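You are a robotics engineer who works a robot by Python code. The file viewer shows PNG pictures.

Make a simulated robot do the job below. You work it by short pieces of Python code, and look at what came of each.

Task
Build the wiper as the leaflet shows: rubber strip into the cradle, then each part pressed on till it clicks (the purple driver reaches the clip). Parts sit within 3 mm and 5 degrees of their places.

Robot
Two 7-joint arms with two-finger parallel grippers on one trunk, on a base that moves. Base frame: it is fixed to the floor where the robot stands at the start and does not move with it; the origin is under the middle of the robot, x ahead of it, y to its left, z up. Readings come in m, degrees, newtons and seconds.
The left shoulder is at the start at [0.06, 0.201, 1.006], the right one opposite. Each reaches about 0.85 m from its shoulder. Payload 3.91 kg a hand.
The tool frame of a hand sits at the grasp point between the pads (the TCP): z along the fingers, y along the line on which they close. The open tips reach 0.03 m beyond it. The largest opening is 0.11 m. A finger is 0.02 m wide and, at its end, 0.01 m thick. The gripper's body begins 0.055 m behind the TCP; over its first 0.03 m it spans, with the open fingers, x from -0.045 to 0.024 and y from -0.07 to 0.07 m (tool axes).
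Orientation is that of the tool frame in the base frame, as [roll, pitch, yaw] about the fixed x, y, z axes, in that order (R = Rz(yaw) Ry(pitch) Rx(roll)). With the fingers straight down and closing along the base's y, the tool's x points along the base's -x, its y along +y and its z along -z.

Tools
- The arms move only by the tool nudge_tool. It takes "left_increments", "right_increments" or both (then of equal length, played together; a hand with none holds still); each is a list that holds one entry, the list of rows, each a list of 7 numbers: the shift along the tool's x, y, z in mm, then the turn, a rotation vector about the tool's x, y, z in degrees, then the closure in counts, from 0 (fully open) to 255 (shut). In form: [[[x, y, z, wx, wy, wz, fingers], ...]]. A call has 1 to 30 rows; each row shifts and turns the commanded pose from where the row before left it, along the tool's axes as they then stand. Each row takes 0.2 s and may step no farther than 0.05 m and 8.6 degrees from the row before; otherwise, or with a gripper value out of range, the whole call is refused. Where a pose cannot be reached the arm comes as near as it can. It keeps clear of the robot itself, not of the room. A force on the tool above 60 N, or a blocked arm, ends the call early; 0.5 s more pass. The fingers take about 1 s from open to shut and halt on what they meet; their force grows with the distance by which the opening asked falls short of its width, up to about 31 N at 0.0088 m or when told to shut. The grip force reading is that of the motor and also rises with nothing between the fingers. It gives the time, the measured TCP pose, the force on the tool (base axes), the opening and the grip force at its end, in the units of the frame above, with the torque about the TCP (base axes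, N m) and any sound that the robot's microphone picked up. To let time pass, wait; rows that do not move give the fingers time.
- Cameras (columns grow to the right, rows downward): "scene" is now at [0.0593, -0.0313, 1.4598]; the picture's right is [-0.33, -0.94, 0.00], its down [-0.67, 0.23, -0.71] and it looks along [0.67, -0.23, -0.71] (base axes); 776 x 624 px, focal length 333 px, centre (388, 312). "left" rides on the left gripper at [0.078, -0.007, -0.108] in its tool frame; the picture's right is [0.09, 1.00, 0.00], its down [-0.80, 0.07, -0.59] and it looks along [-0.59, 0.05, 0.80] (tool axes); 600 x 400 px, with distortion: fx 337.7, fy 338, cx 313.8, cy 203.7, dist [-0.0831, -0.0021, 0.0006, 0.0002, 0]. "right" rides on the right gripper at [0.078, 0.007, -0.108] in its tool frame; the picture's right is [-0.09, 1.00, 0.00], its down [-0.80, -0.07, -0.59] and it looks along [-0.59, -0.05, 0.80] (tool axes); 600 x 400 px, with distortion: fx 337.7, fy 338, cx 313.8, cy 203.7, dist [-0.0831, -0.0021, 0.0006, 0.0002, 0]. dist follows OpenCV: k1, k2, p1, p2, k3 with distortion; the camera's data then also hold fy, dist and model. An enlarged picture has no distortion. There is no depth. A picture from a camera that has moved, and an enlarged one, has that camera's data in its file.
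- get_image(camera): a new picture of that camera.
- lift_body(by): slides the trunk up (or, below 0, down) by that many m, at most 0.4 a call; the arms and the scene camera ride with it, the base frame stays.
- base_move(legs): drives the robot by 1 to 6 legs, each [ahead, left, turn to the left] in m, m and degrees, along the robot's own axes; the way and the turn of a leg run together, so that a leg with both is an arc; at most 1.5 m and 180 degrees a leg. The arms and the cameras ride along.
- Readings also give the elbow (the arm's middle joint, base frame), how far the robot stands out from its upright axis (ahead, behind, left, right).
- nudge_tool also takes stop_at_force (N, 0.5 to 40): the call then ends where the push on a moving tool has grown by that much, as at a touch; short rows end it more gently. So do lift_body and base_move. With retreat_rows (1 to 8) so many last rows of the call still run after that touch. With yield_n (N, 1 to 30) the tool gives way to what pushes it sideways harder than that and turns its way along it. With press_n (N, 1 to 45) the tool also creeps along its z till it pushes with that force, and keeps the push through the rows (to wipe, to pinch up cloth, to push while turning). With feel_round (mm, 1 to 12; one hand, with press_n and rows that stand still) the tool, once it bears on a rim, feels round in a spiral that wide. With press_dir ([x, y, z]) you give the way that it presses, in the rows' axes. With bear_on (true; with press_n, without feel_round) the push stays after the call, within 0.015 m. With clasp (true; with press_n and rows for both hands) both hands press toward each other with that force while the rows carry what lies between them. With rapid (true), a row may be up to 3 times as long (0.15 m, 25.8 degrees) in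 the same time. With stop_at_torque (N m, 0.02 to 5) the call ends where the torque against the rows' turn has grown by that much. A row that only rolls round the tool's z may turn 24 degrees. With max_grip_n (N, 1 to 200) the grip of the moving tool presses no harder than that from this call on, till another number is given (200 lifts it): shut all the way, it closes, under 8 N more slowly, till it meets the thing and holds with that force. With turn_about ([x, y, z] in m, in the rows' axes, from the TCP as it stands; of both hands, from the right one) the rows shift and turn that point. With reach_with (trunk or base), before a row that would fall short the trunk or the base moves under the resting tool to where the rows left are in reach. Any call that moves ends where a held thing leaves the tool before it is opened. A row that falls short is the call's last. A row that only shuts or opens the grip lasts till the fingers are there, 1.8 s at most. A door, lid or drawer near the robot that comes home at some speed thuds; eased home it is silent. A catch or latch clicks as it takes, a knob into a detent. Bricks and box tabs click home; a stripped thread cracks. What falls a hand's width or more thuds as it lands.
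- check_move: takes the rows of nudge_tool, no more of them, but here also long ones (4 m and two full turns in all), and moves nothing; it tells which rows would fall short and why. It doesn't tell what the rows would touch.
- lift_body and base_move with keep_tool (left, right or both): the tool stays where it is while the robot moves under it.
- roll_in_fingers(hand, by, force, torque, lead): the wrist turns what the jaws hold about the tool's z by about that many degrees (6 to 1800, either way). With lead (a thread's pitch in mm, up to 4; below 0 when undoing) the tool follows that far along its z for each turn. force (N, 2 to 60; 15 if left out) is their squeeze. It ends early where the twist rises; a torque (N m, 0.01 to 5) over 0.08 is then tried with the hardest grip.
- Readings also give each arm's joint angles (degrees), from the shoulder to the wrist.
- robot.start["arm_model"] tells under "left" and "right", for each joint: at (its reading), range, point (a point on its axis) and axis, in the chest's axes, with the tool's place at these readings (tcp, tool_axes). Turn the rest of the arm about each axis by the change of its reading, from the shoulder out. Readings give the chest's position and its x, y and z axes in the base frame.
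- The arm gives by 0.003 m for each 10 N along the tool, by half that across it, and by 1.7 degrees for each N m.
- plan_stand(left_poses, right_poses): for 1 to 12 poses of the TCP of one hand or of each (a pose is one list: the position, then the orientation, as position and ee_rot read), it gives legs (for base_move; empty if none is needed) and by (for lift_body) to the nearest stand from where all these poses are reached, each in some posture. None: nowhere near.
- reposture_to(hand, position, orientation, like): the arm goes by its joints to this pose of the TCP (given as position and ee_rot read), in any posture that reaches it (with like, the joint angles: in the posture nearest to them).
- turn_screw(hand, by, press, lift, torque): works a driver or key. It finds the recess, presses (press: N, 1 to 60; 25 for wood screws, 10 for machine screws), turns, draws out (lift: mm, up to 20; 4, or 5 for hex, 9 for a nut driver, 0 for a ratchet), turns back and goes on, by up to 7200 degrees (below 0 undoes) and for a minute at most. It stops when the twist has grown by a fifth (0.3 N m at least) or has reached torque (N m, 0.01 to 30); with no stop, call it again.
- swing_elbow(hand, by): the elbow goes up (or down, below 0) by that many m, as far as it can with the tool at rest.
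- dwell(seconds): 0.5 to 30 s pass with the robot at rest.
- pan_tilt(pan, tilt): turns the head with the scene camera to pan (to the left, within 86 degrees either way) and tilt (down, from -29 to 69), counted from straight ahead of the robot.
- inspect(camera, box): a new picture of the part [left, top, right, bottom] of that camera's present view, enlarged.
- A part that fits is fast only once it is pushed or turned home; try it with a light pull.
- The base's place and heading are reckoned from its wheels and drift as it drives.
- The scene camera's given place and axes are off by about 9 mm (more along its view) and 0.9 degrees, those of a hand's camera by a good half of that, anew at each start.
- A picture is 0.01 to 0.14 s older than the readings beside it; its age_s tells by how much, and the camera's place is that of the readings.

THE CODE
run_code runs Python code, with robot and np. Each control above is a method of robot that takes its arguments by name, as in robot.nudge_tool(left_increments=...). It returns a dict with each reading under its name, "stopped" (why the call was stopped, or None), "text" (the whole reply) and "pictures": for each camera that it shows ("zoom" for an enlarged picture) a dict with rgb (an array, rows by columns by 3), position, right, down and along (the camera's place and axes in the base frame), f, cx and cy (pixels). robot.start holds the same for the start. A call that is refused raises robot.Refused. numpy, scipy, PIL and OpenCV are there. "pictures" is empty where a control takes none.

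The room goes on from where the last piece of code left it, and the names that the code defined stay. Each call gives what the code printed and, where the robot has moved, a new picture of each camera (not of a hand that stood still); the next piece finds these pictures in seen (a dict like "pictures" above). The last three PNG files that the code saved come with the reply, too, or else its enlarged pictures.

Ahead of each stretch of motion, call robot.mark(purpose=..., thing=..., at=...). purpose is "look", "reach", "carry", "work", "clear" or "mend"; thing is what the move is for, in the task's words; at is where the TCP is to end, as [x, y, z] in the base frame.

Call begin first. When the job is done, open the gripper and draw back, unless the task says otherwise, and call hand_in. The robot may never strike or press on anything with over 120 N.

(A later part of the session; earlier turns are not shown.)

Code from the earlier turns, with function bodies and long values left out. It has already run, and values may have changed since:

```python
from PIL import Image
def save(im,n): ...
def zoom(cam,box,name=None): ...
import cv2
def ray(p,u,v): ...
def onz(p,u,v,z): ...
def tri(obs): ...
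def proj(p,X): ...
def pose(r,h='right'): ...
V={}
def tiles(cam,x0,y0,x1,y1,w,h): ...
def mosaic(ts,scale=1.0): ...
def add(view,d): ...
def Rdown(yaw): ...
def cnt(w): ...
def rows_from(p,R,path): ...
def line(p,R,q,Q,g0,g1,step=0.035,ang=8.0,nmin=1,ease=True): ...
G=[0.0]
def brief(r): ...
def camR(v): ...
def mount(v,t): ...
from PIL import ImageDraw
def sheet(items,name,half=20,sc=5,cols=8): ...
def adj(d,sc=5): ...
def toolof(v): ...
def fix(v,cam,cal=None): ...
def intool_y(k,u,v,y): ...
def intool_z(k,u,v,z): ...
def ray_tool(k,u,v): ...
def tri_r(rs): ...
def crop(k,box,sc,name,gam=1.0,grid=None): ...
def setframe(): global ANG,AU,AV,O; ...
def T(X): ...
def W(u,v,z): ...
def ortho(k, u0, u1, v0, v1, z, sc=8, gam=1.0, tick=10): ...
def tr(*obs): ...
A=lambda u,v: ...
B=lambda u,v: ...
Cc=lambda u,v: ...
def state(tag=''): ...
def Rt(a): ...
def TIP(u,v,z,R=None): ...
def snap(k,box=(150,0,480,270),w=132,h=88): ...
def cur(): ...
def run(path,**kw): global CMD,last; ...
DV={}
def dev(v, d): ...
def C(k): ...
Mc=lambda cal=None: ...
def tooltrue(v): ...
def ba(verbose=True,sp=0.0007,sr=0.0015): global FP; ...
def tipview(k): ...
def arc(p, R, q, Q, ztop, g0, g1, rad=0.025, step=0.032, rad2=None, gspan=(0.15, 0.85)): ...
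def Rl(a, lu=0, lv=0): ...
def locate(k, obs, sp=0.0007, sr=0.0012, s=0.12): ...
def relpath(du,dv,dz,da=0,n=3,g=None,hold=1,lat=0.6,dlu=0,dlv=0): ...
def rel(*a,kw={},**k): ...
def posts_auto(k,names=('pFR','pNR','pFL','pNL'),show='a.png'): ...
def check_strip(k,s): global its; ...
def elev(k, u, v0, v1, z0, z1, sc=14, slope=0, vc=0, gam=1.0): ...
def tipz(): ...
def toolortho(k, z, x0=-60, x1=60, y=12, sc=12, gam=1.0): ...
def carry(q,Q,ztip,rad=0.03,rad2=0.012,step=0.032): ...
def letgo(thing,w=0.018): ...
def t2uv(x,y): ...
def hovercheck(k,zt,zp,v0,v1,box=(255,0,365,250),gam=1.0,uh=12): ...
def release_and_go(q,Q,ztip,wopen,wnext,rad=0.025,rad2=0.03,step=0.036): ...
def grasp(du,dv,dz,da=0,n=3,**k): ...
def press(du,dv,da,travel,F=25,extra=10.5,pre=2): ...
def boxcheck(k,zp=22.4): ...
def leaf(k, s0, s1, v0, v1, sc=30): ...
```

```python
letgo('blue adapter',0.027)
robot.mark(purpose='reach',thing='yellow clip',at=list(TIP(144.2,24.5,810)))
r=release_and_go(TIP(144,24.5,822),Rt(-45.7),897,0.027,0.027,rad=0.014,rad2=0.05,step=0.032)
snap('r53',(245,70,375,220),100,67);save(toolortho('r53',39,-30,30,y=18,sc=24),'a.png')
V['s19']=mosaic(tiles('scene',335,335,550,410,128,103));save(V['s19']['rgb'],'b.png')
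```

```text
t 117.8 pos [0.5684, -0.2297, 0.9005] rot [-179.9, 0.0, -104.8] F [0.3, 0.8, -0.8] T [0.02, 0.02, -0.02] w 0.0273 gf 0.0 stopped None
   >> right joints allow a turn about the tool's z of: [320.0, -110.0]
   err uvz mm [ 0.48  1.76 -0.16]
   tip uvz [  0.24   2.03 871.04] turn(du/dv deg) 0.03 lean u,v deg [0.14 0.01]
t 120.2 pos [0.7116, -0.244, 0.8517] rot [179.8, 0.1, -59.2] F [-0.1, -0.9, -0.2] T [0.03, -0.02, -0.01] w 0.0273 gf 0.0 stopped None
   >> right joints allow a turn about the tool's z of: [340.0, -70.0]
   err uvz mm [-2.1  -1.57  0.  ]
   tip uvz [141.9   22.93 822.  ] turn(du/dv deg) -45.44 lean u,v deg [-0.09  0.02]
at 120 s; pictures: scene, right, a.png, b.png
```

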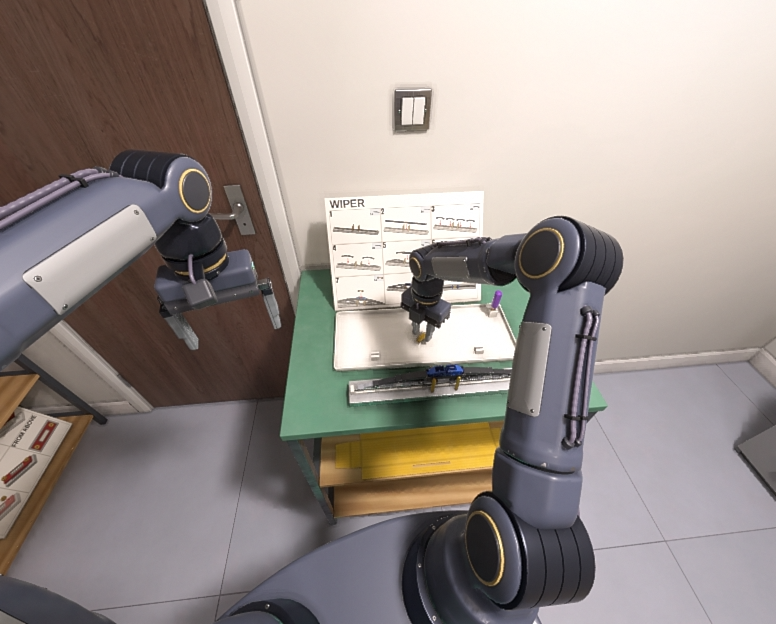

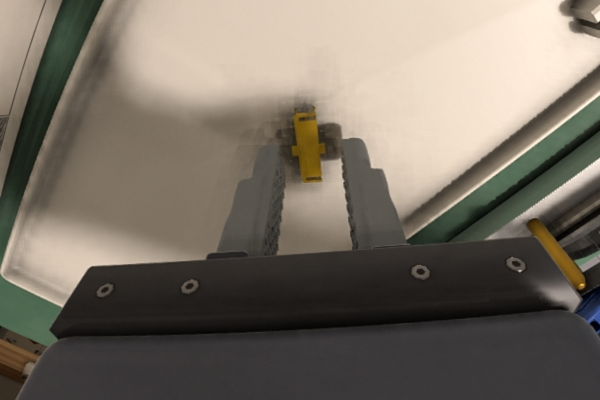

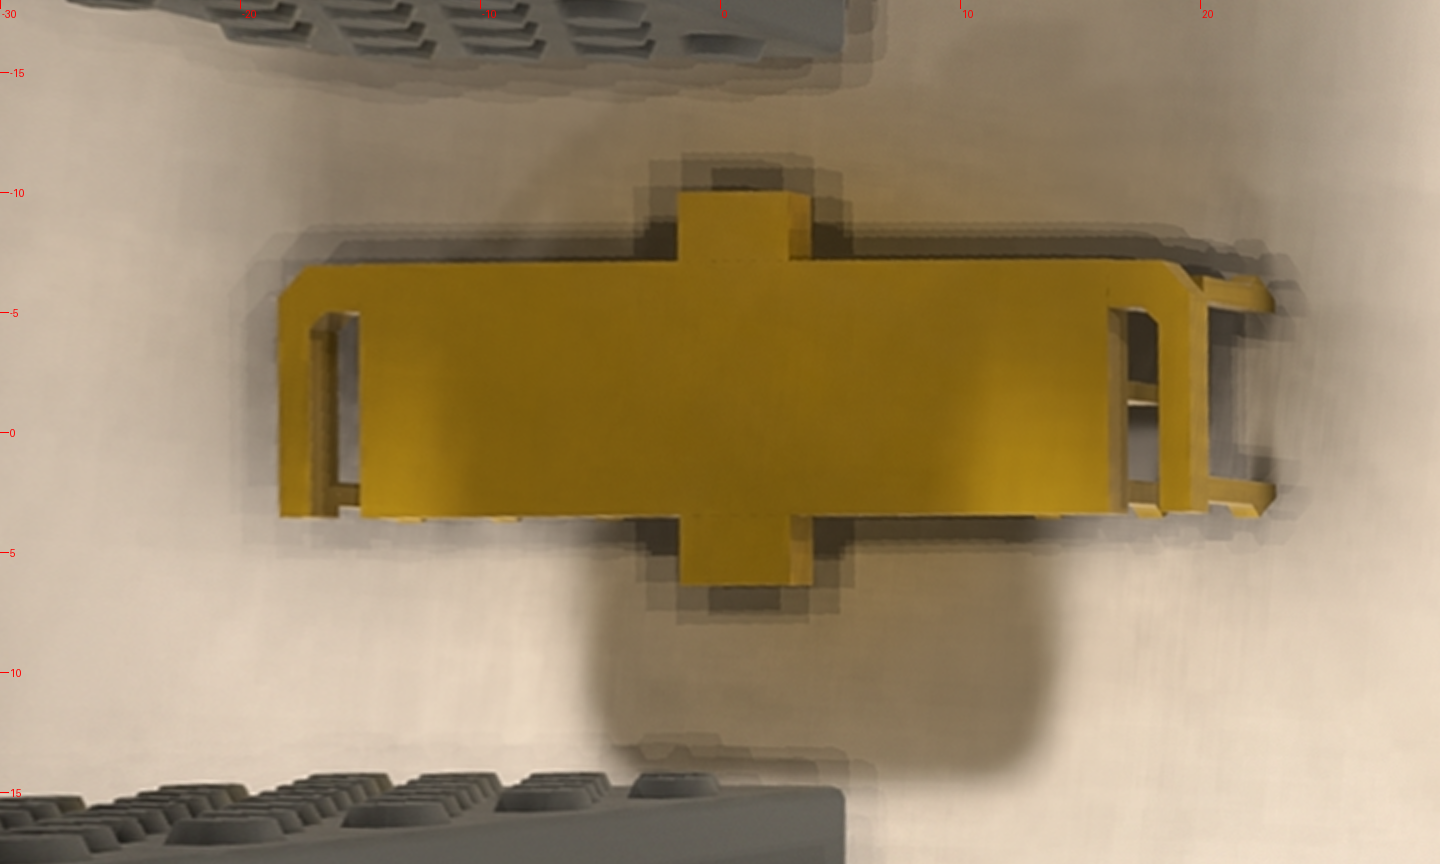

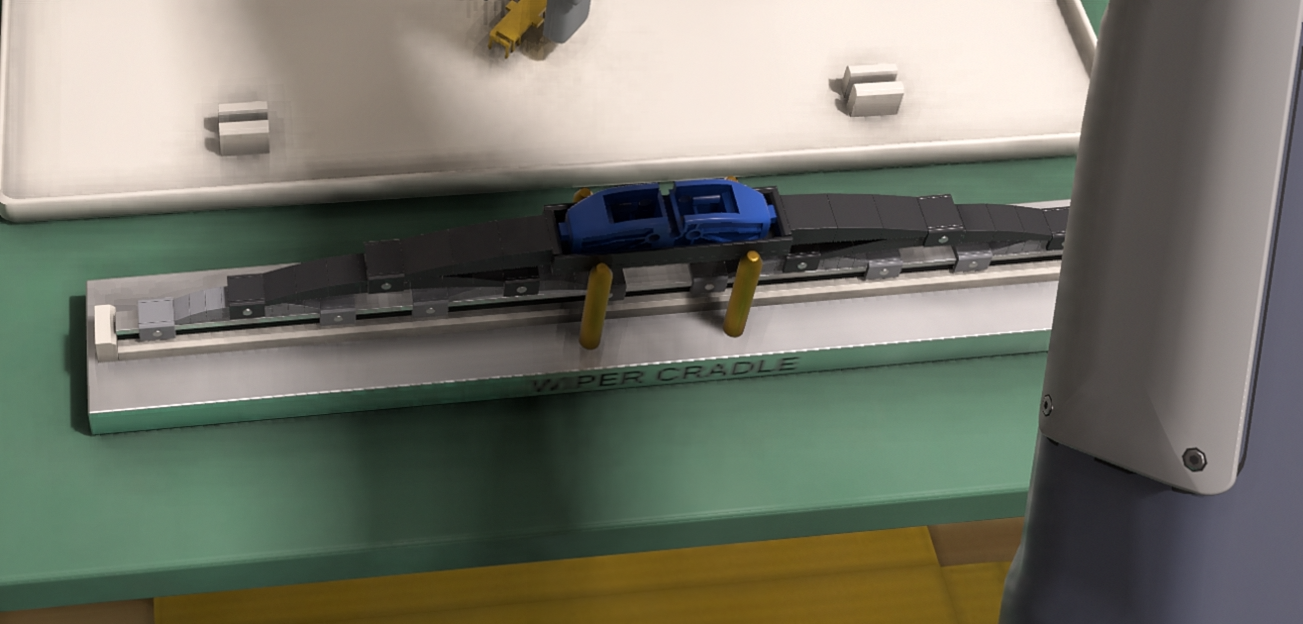

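```python
def rortho(k,uc,vc,a,z,L=26,Hh=12,sc=24):
    v=C(k);ex=-(AV*np.cos(np.radians(a))+AU*np.sin(np.radians(a)));ey=np.cross([0,0,-1.],ex)
    xx=-L+(np.arange(int(2*L*sc))+0.5)/sc;yy=-Hh+(np.arange(int(2*Hh*sc))+0.5)/sc
    X=W(uc,vc,z)+(xx[None,:,None]*ex+yy[:,None,None]*ey)/1000-v['position']
    dz=X@v['along'];mx=v['cx']+v['f']*(X@v['right'])/dz-0.5;my=v['cy']+v['f']*(X@v['down'])/dz-0.5
    im=Image.fromarray(cv2.remap(v['rgb'],mx.astype(np.float32),my.astype(np.float32),cv2.INTER_CUBIC));d=ImageDraw.Draw(im)
    for q in range(-int(L//5)*5,int(L)+1,5): d.line([(q+L)*sc,0,(q+L)*sc,8],fill=(255,0,0));d.text(((q+L)*sc+2,8),str(q),fill=(255,0,0))
    for q in range(-int(Hh//5)*5,int(Hh)+1,5): d.line([0,(q+Hh)*sc,8,(q+Hh)*sc],fill=(255,0,0));d.text((10,(q+Hh)*sc-5),str(q),fill=(255,0,0))
    return np.array(im)
save(np.vstack([rortho(k,143.45,24.5,-45.7,813,Hh=10) for k in('r2','r3','r53')]),'a.png')
zoom('scene',[405,315,440,348],'b.png')
```

```text
at 120 s; pictures: a.png, b.png
```

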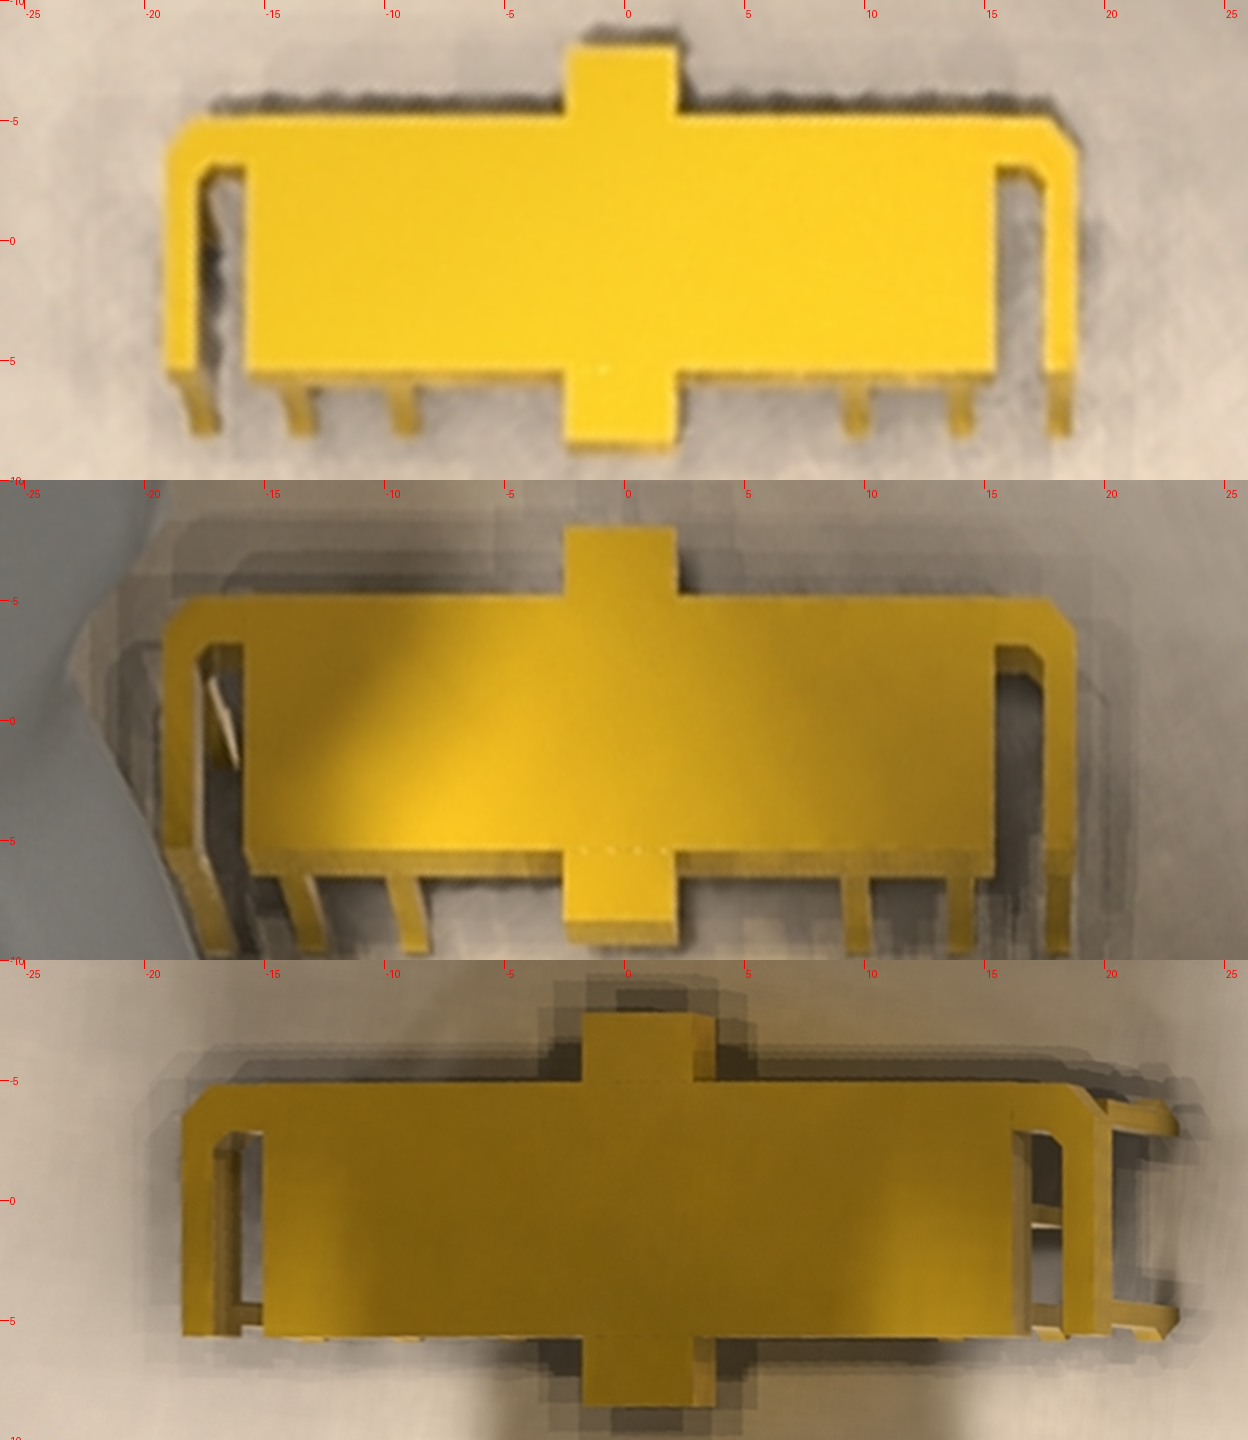

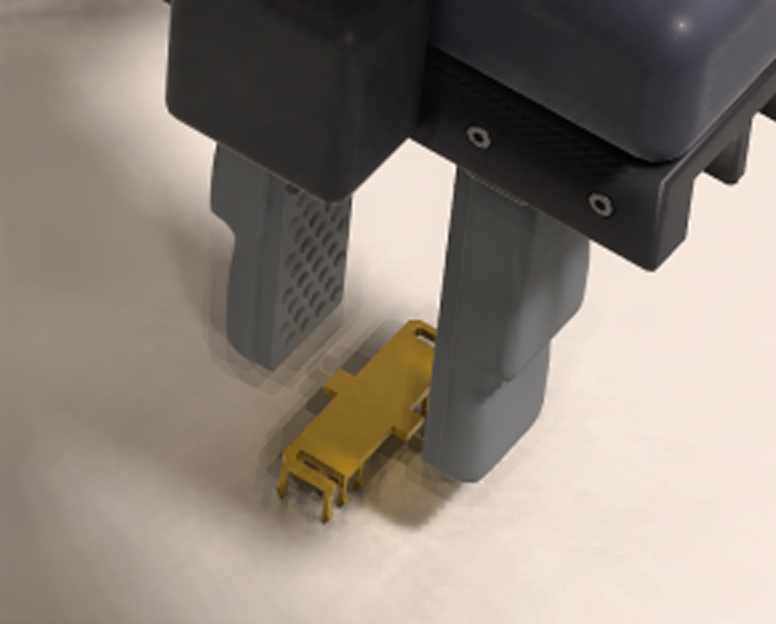

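```python
du,dv=t2uv(0.5,-1.6);G[0]=cnt(0.021)
r=rel(du,dv,-11.7,-0.2,n=3,hold=1)
snap('r54',(245,70,375,220),100,67);save(toolortho('r54',27,-30,30,y=14,sc=24),'a.png')
```

```text
t 121.1 pos [0.7124, -0.2432, 0.8387] rot [179.9, 0.1, -58.8] F [-0.4, 0.0, 0.2] T [0.0, 0.01, -0.01] w 0.0215 gf 0.1 stopped None
   >> right joints allow a turn about the tool's z of: [340.0, -70.0]
   err uvz mm [ 0.93  1.73 -0.34]
   tip uvz [144.31  25.45 809.97] turn(du/dv deg) -45.99 lean u,v deg [-0.24  0.04]
at 121 s; pictures: scene, right, a.png
```

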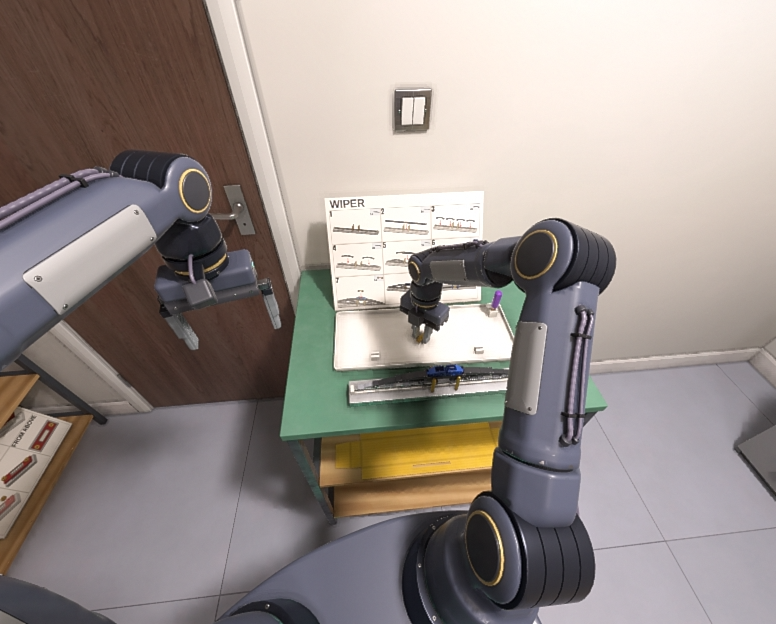

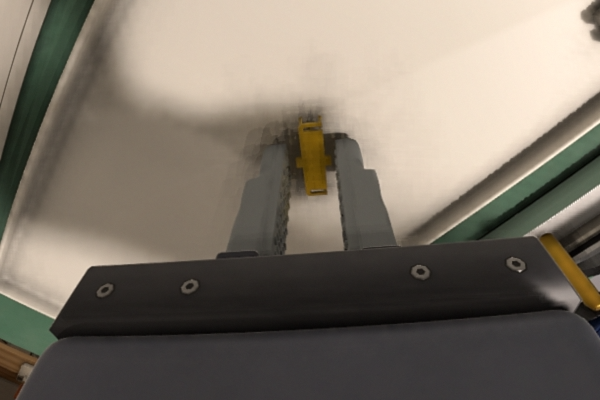

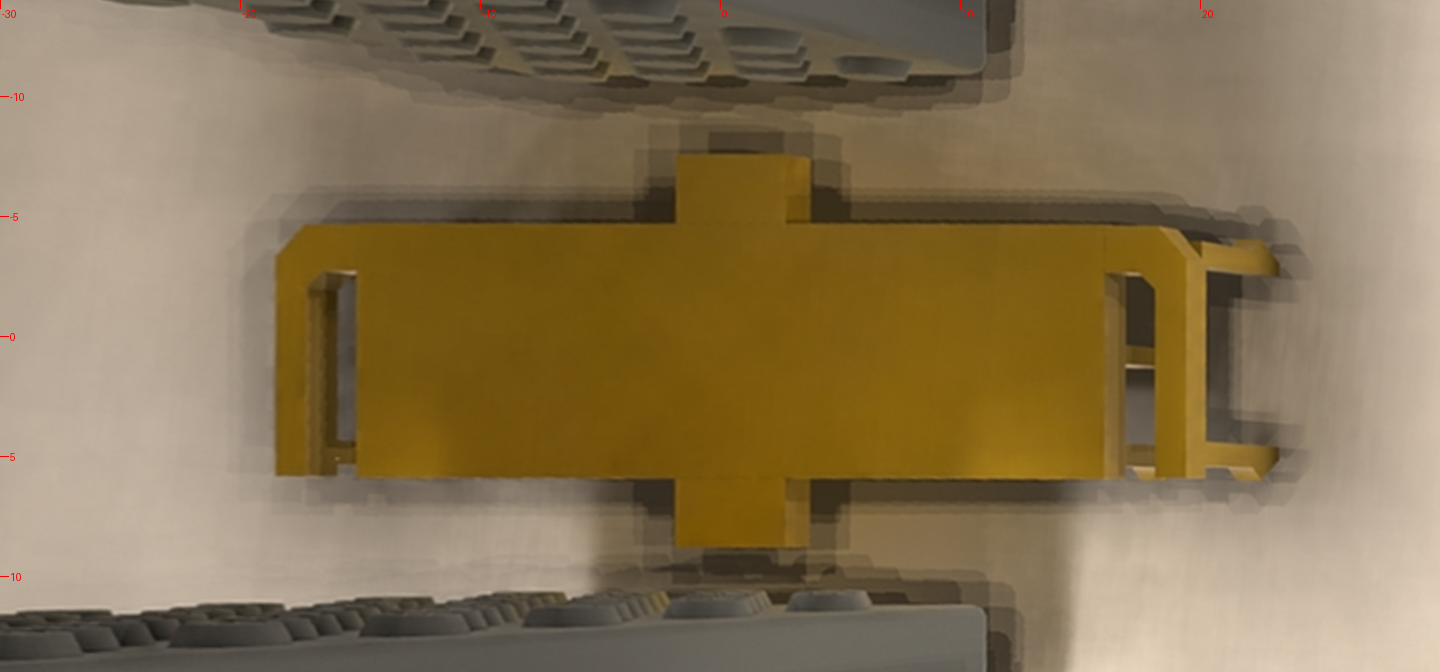

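```python
p,R=cur();r=run([(p,R,255)],max_grip_n=12)
snap('r55',(245,70,375,220),100,67);save(toolortho('r55',27.3,-30,30,y=14,sc=24),'a.png')
```

```text
t 122.1 pos [0.7133, -0.2416, 0.8392] rot [180.0, 0.0, -58.8] F [0.4, 0.2, -0.7] T [-0.01, -0.02, 0.01] w 0.0158 gf 12.3 stopped None
   >> right joints allow a turn about the tool's z of: [340.0, -70.0]
   err uvz mm [-0.73  1.14 -0.58]
   tip uvz [143.59  26.59 809.38] turn(du/dv deg) -46.02 lean u,v deg [-0.02  0.06]
at 122 s; pictures: scene, right, a.png
```

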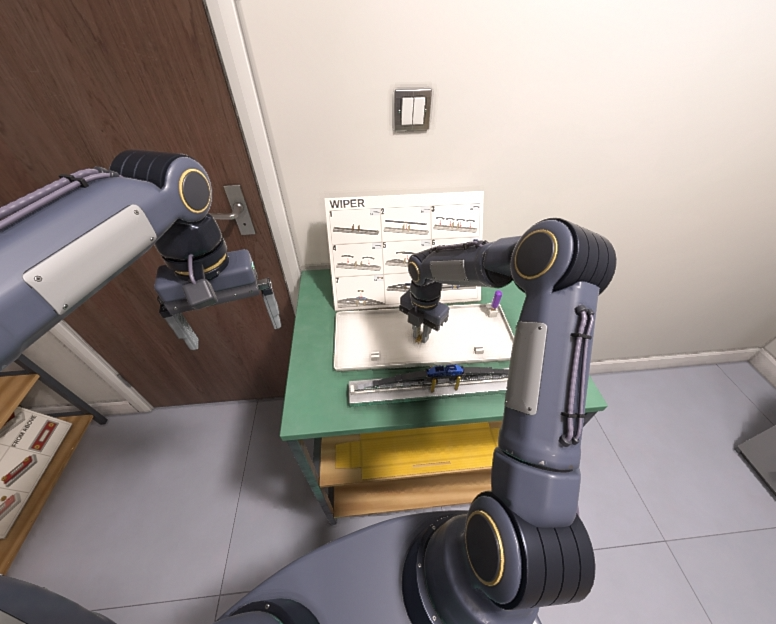

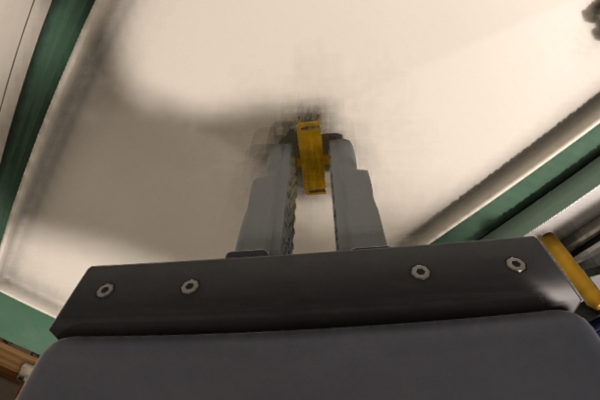

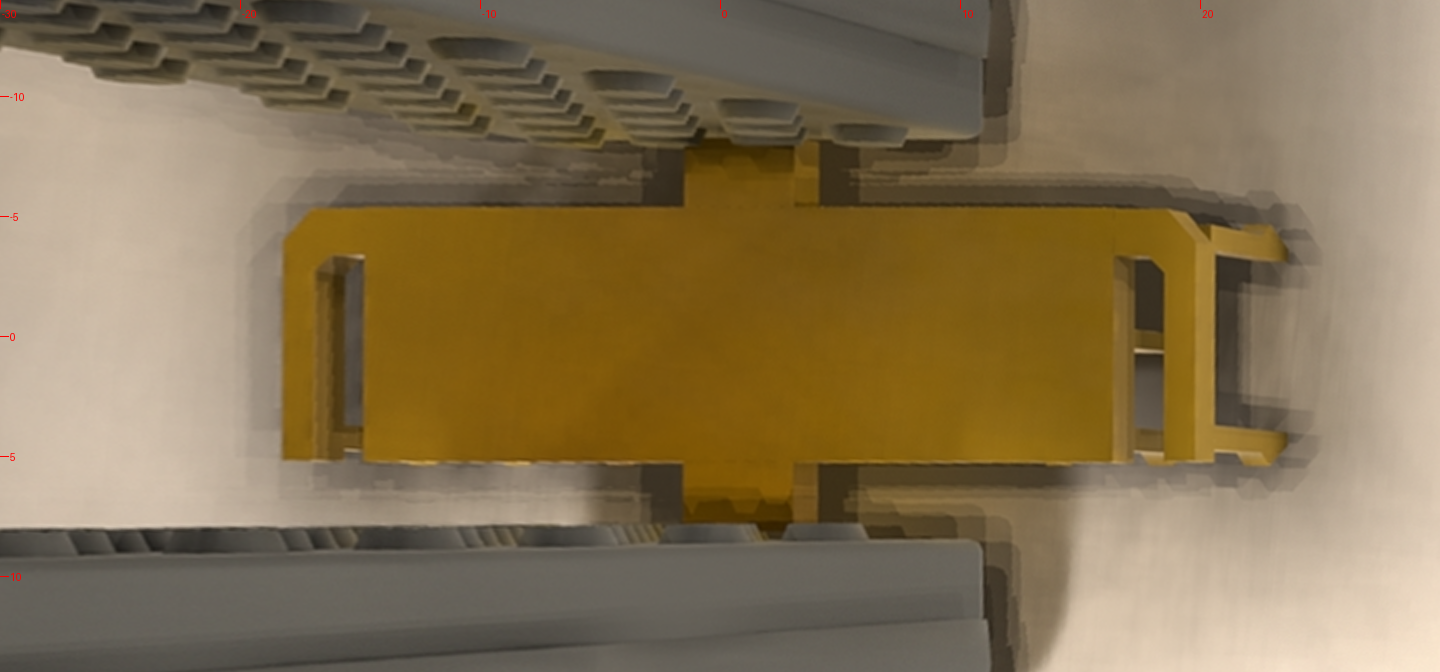

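```python
robot.mark(purpose='carry',thing='yellow clip',at=list(TIP(0.3,1.0,881)))
r=carry(TIP(0.2,1.2,890.5),Rl(0,0.0,0),902,rad=0.07,rad2=0.011,step=0.03)
def clipcheck(k,zp=27.3):
    snap(k,(250,50,375,230),100,67);DV[k]=np.array([0.0005,-0.0003,0.0003,0,0,0]);tipview(k)
    p,R=tooltrue(C(k));t=T(p+R[:,2]*.03)
    save(np.vstack([ortho(k,-13,13,-40,40,880.3,sc=18,gam=0.8),ortho(k,-13,13,-40,40,t[2]+30-zp,sc=18,gam=0.8)]),'a.png')
clipcheck('r56');zoom('scene',[420,350,475,390],'b.png')
```

```text
t 124.5 pos [0.5695, -0.2313, 0.9219] rot [-179.9, 0.2, -104.7] F [-1.2, 1.0, -0.5] T [-0.04, -0.01, 0.02] w 0.0158 gf 12.1 stopped None
   >> right joints allow a turn about the tool's z of: [320.0, -110.0]
   err uvz mm [ 2.16 -1.68  2.81]
   tip uvz [  2.36  -0.48 893.31] turn(du/dv deg) 0.01 lean u,v deg [0.12 0.15]
r56 tip [  2.92  -0.64 893.61] turn 0.01 lean [0.12 0.15]
at 124 s; pictures: scene, right, a.png, b.png
```

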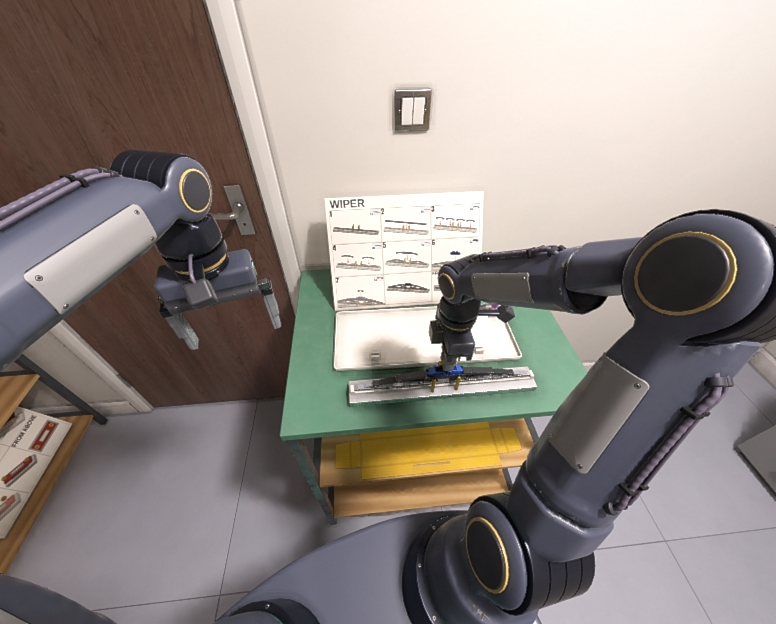

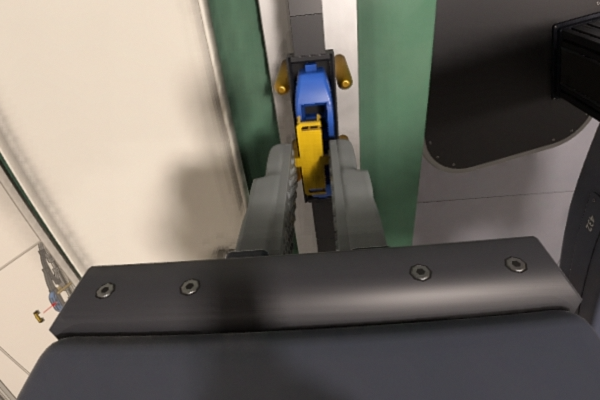

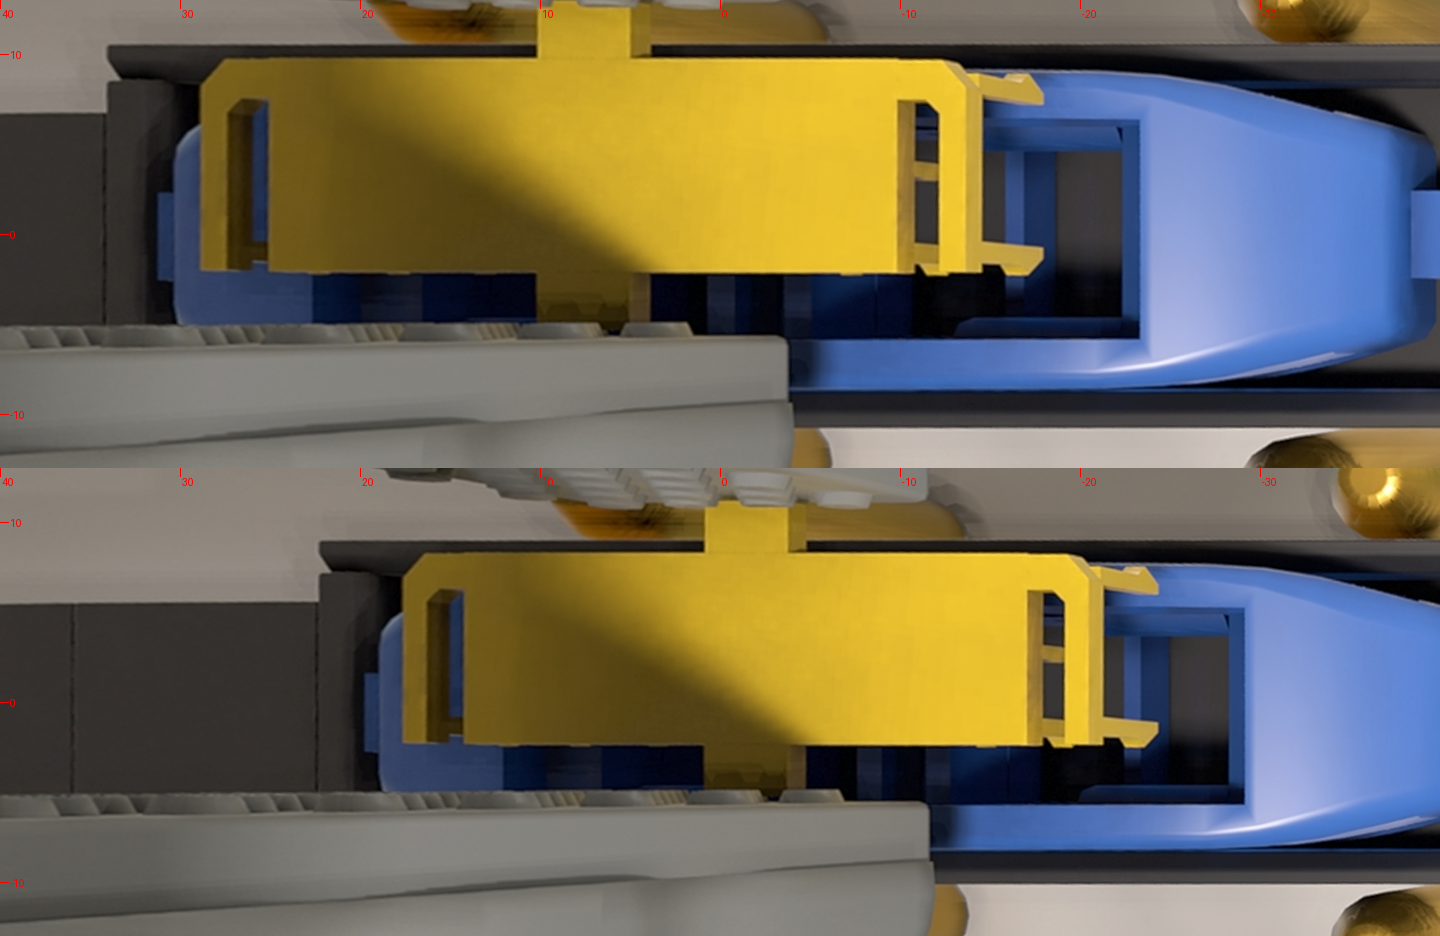

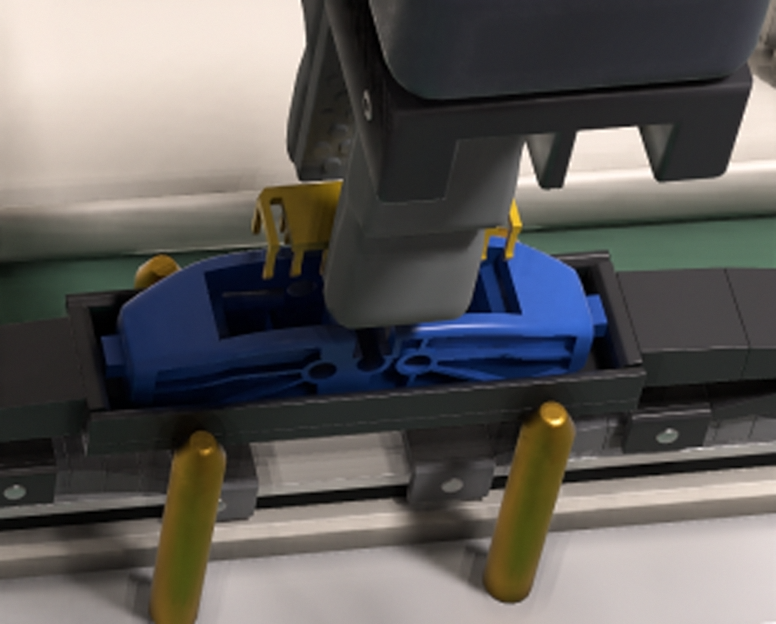

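```python
r=rel(-2.2,1.4,-4.0,0,n=3,hold=1,lat=0.6)
clipcheck('r57')
```

```text
t 125.3 pos [0.5678, -0.2288, 0.9169] rot [-179.9, 0.2, -104.6] F [0.1, 0.8, 0.6] T [0.01, 0.01, -0.04] w 0.0158 gf 11.4 stopped None
   >> right joints allow a turn about the tool's z of: [320.0, -110.0]
   err uvz mm [-0.84  0.44 -0.78]
   tip uvz [ -0.68   1.36 888.54] turn(du/dv deg) -0.12 lean u,v deg [0.09 0.09]
r57 tip [ -0.12   1.2  888.84] turn -0.12 lean [0.09 0.09]
at 125 s; pictures: scene, right, a.png
```

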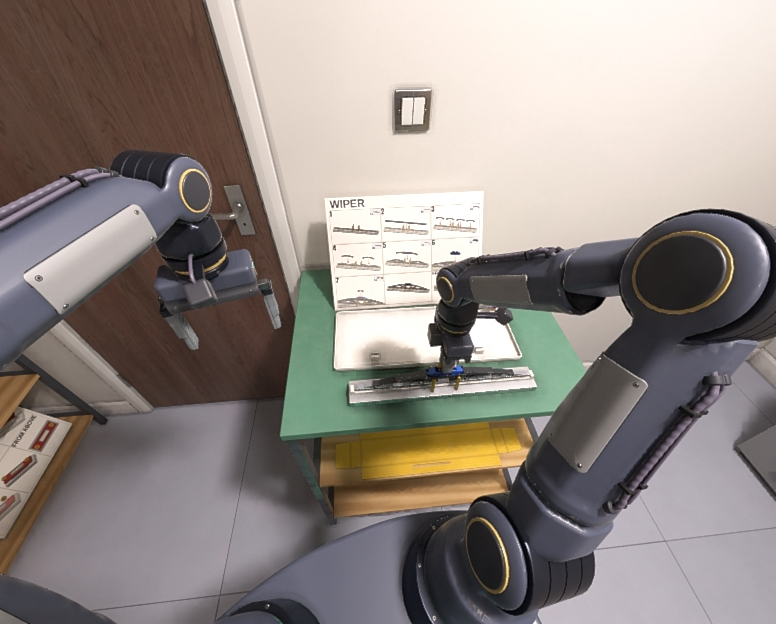

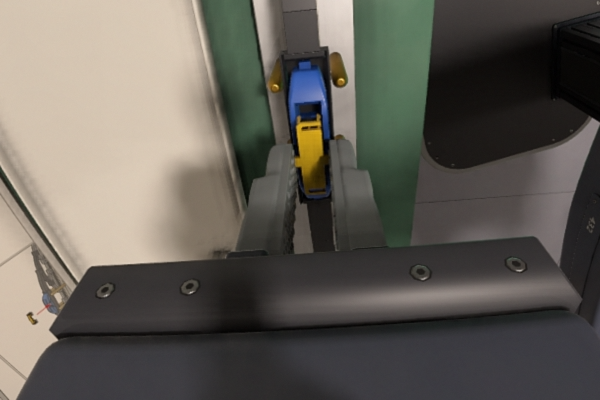

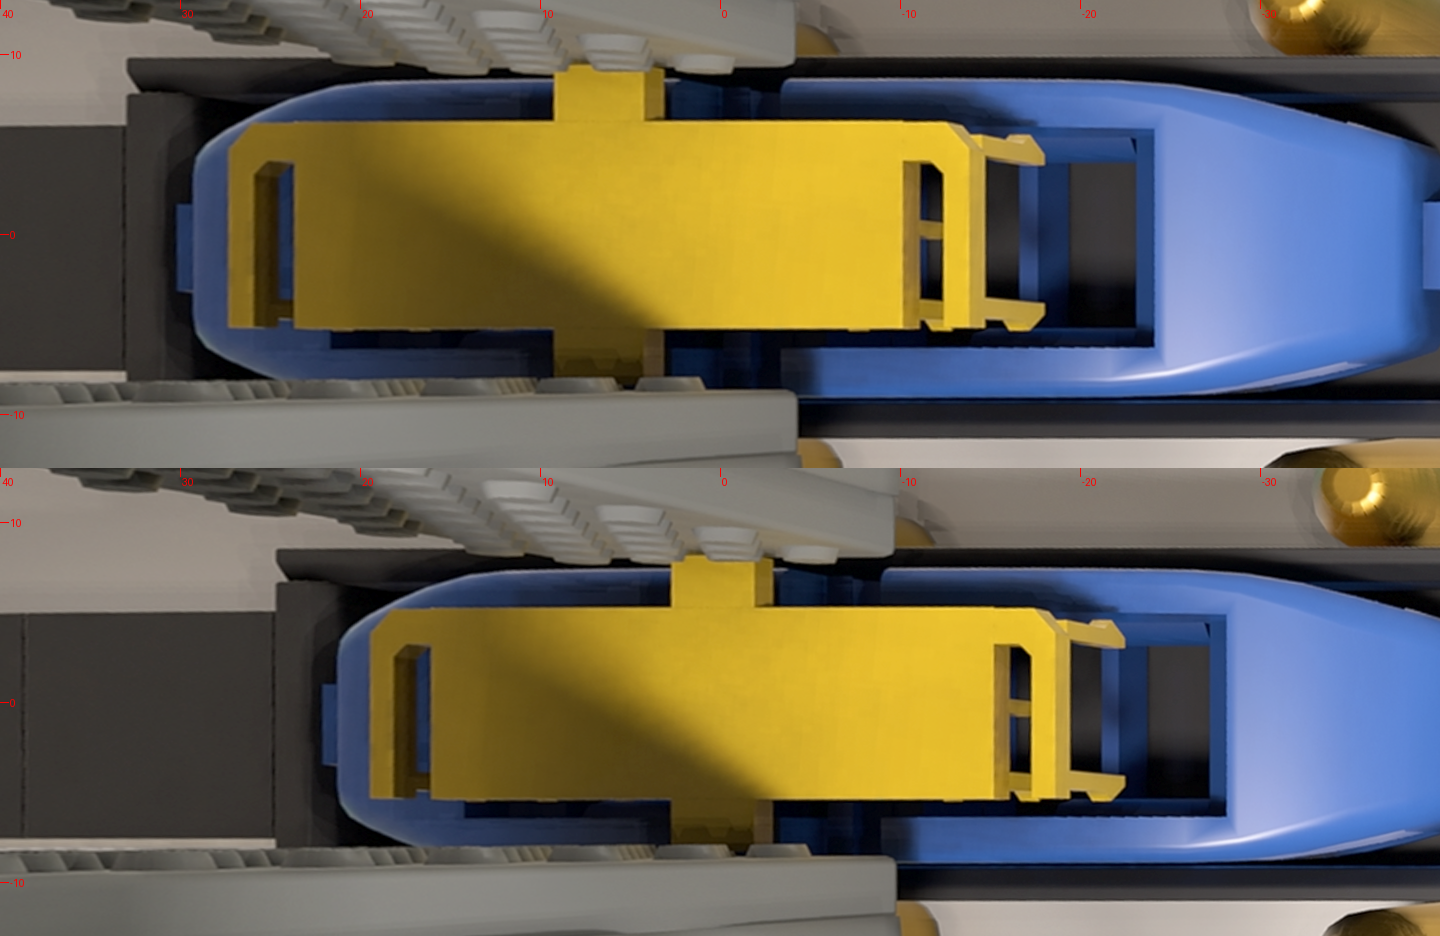

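```python
r=rel(-0.05,-0.75,-10,0.05,n=8,hold=1,lat=0.13,kw=dict(stop_at_force=3))
clipcheck('r58');zoom('scene',[420,350,475,390],'b.png')
```

```text
t 127.5 pos [0.5659, -0.2287, 0.9097] rot [-179.9, 0.2, -104.6] F [0.0, -0.3, -0.8] T [-0.01, -0.02, -0.01] w 0.0158 gf 11.6 stopped stopped in row 8 (right hand): the force on the tool changed by as much as was asked; the commanded pose now lies on the row's line, as far along as the tool got
   >> right joints allow a turn about the tool's z of: [320.0, -110.0] | stopped in row 8 (right hand): the force on the tool changed by as much as was asked; the commanded pose now lies on the row's line, as far along as the tool got
   err uvz mm [-0.12 -0.22  2.05]
   tip uvz [ -0.85   0.4  880.59] turn(du/dv deg) -0.03 lean u,v deg [0.1 0.2]
r58 tip [ -0.29   0.23 880.89] turn -0.03 lean [0.1 0.2]
at 127 s; pictures: scene, right, a.png, b.png
```

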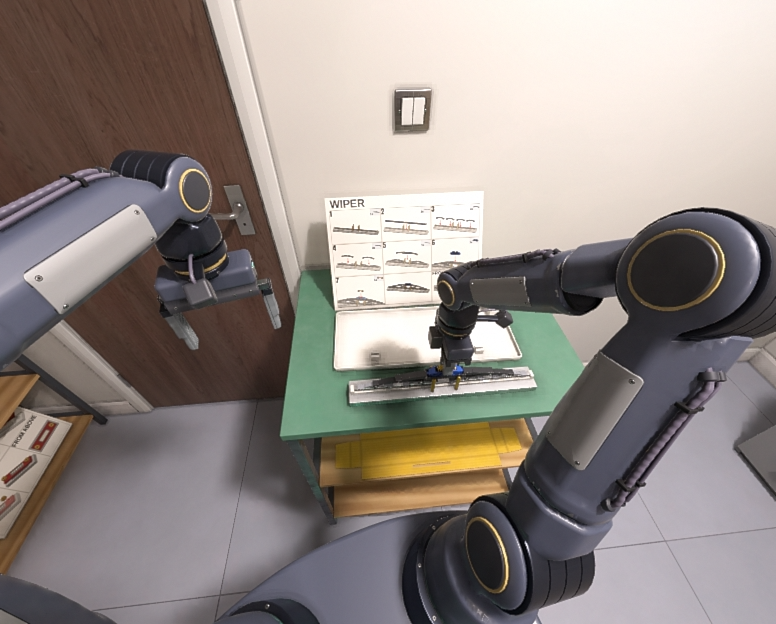

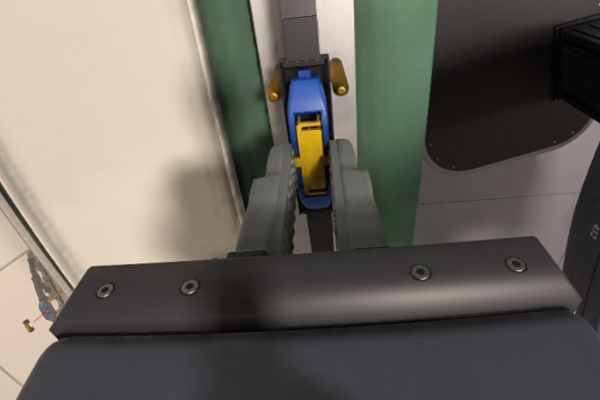

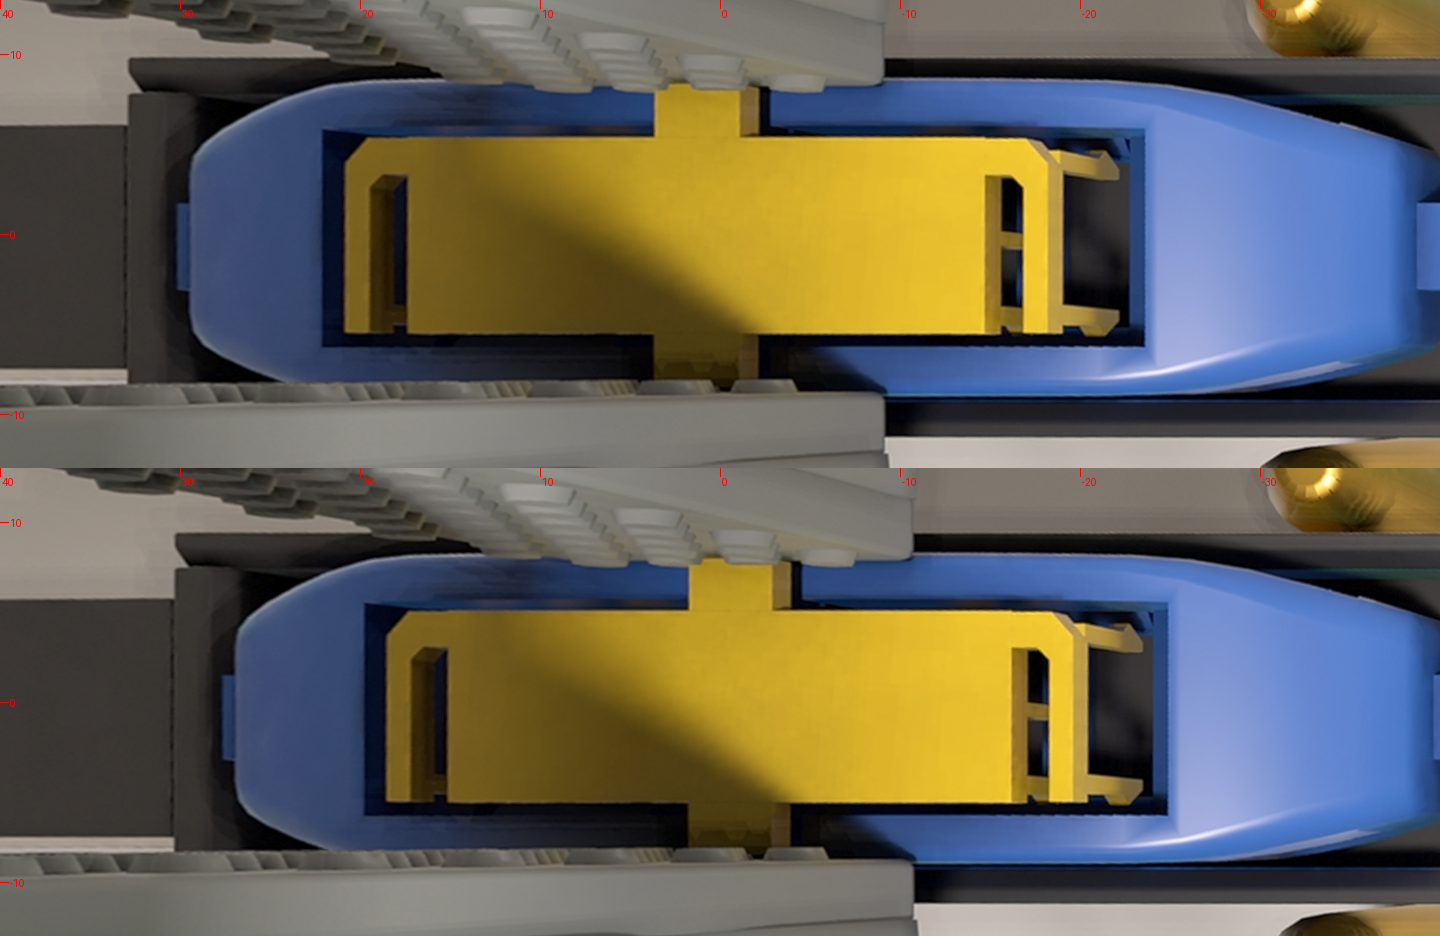

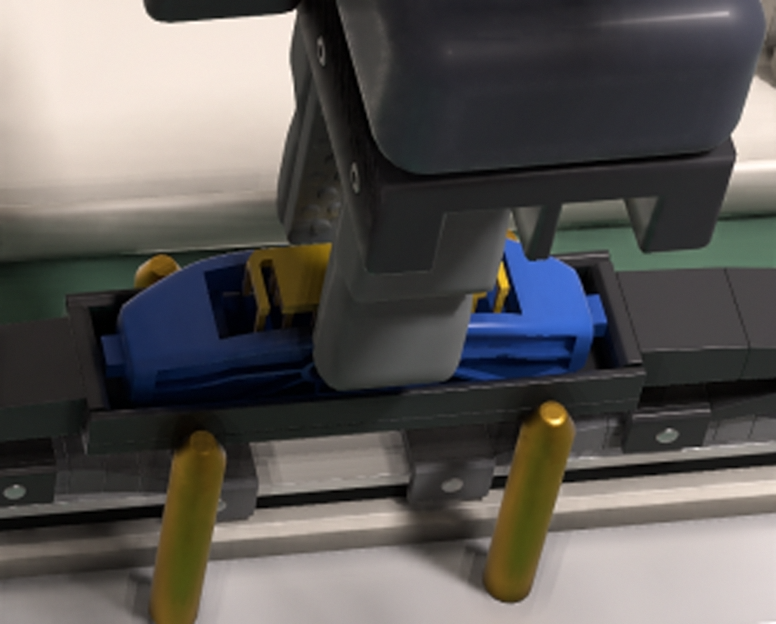

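```python
r=rel(0,0.8,0.0,0,n=1,hold=1,lat=1.0)
clipcheck('r59')
```

```text
t 128.1 pos [0.5678, -0.2278, 0.9101] rot [-179.9, 0.1, -104.6] F [-1.4, -1.1, 2.8] T [-0.05, 0.04, 0.01] w 0.0158 gf 11.7 stopped None
   >> right joints allow a turn about the tool's z of: [320.0, -110.0]
   err uvz mm [ 0.84  1.62 -0.25]
   tip uvz [ -0.01   2.82 880.33] turn(du/dv deg) 0.02 lean u,v deg [0.2  0.08]
r59 tip [  0.55   2.65 880.63] turn 0.02 lean [0.2  0.08]
at 128 s; pictures: scene, a.png
```

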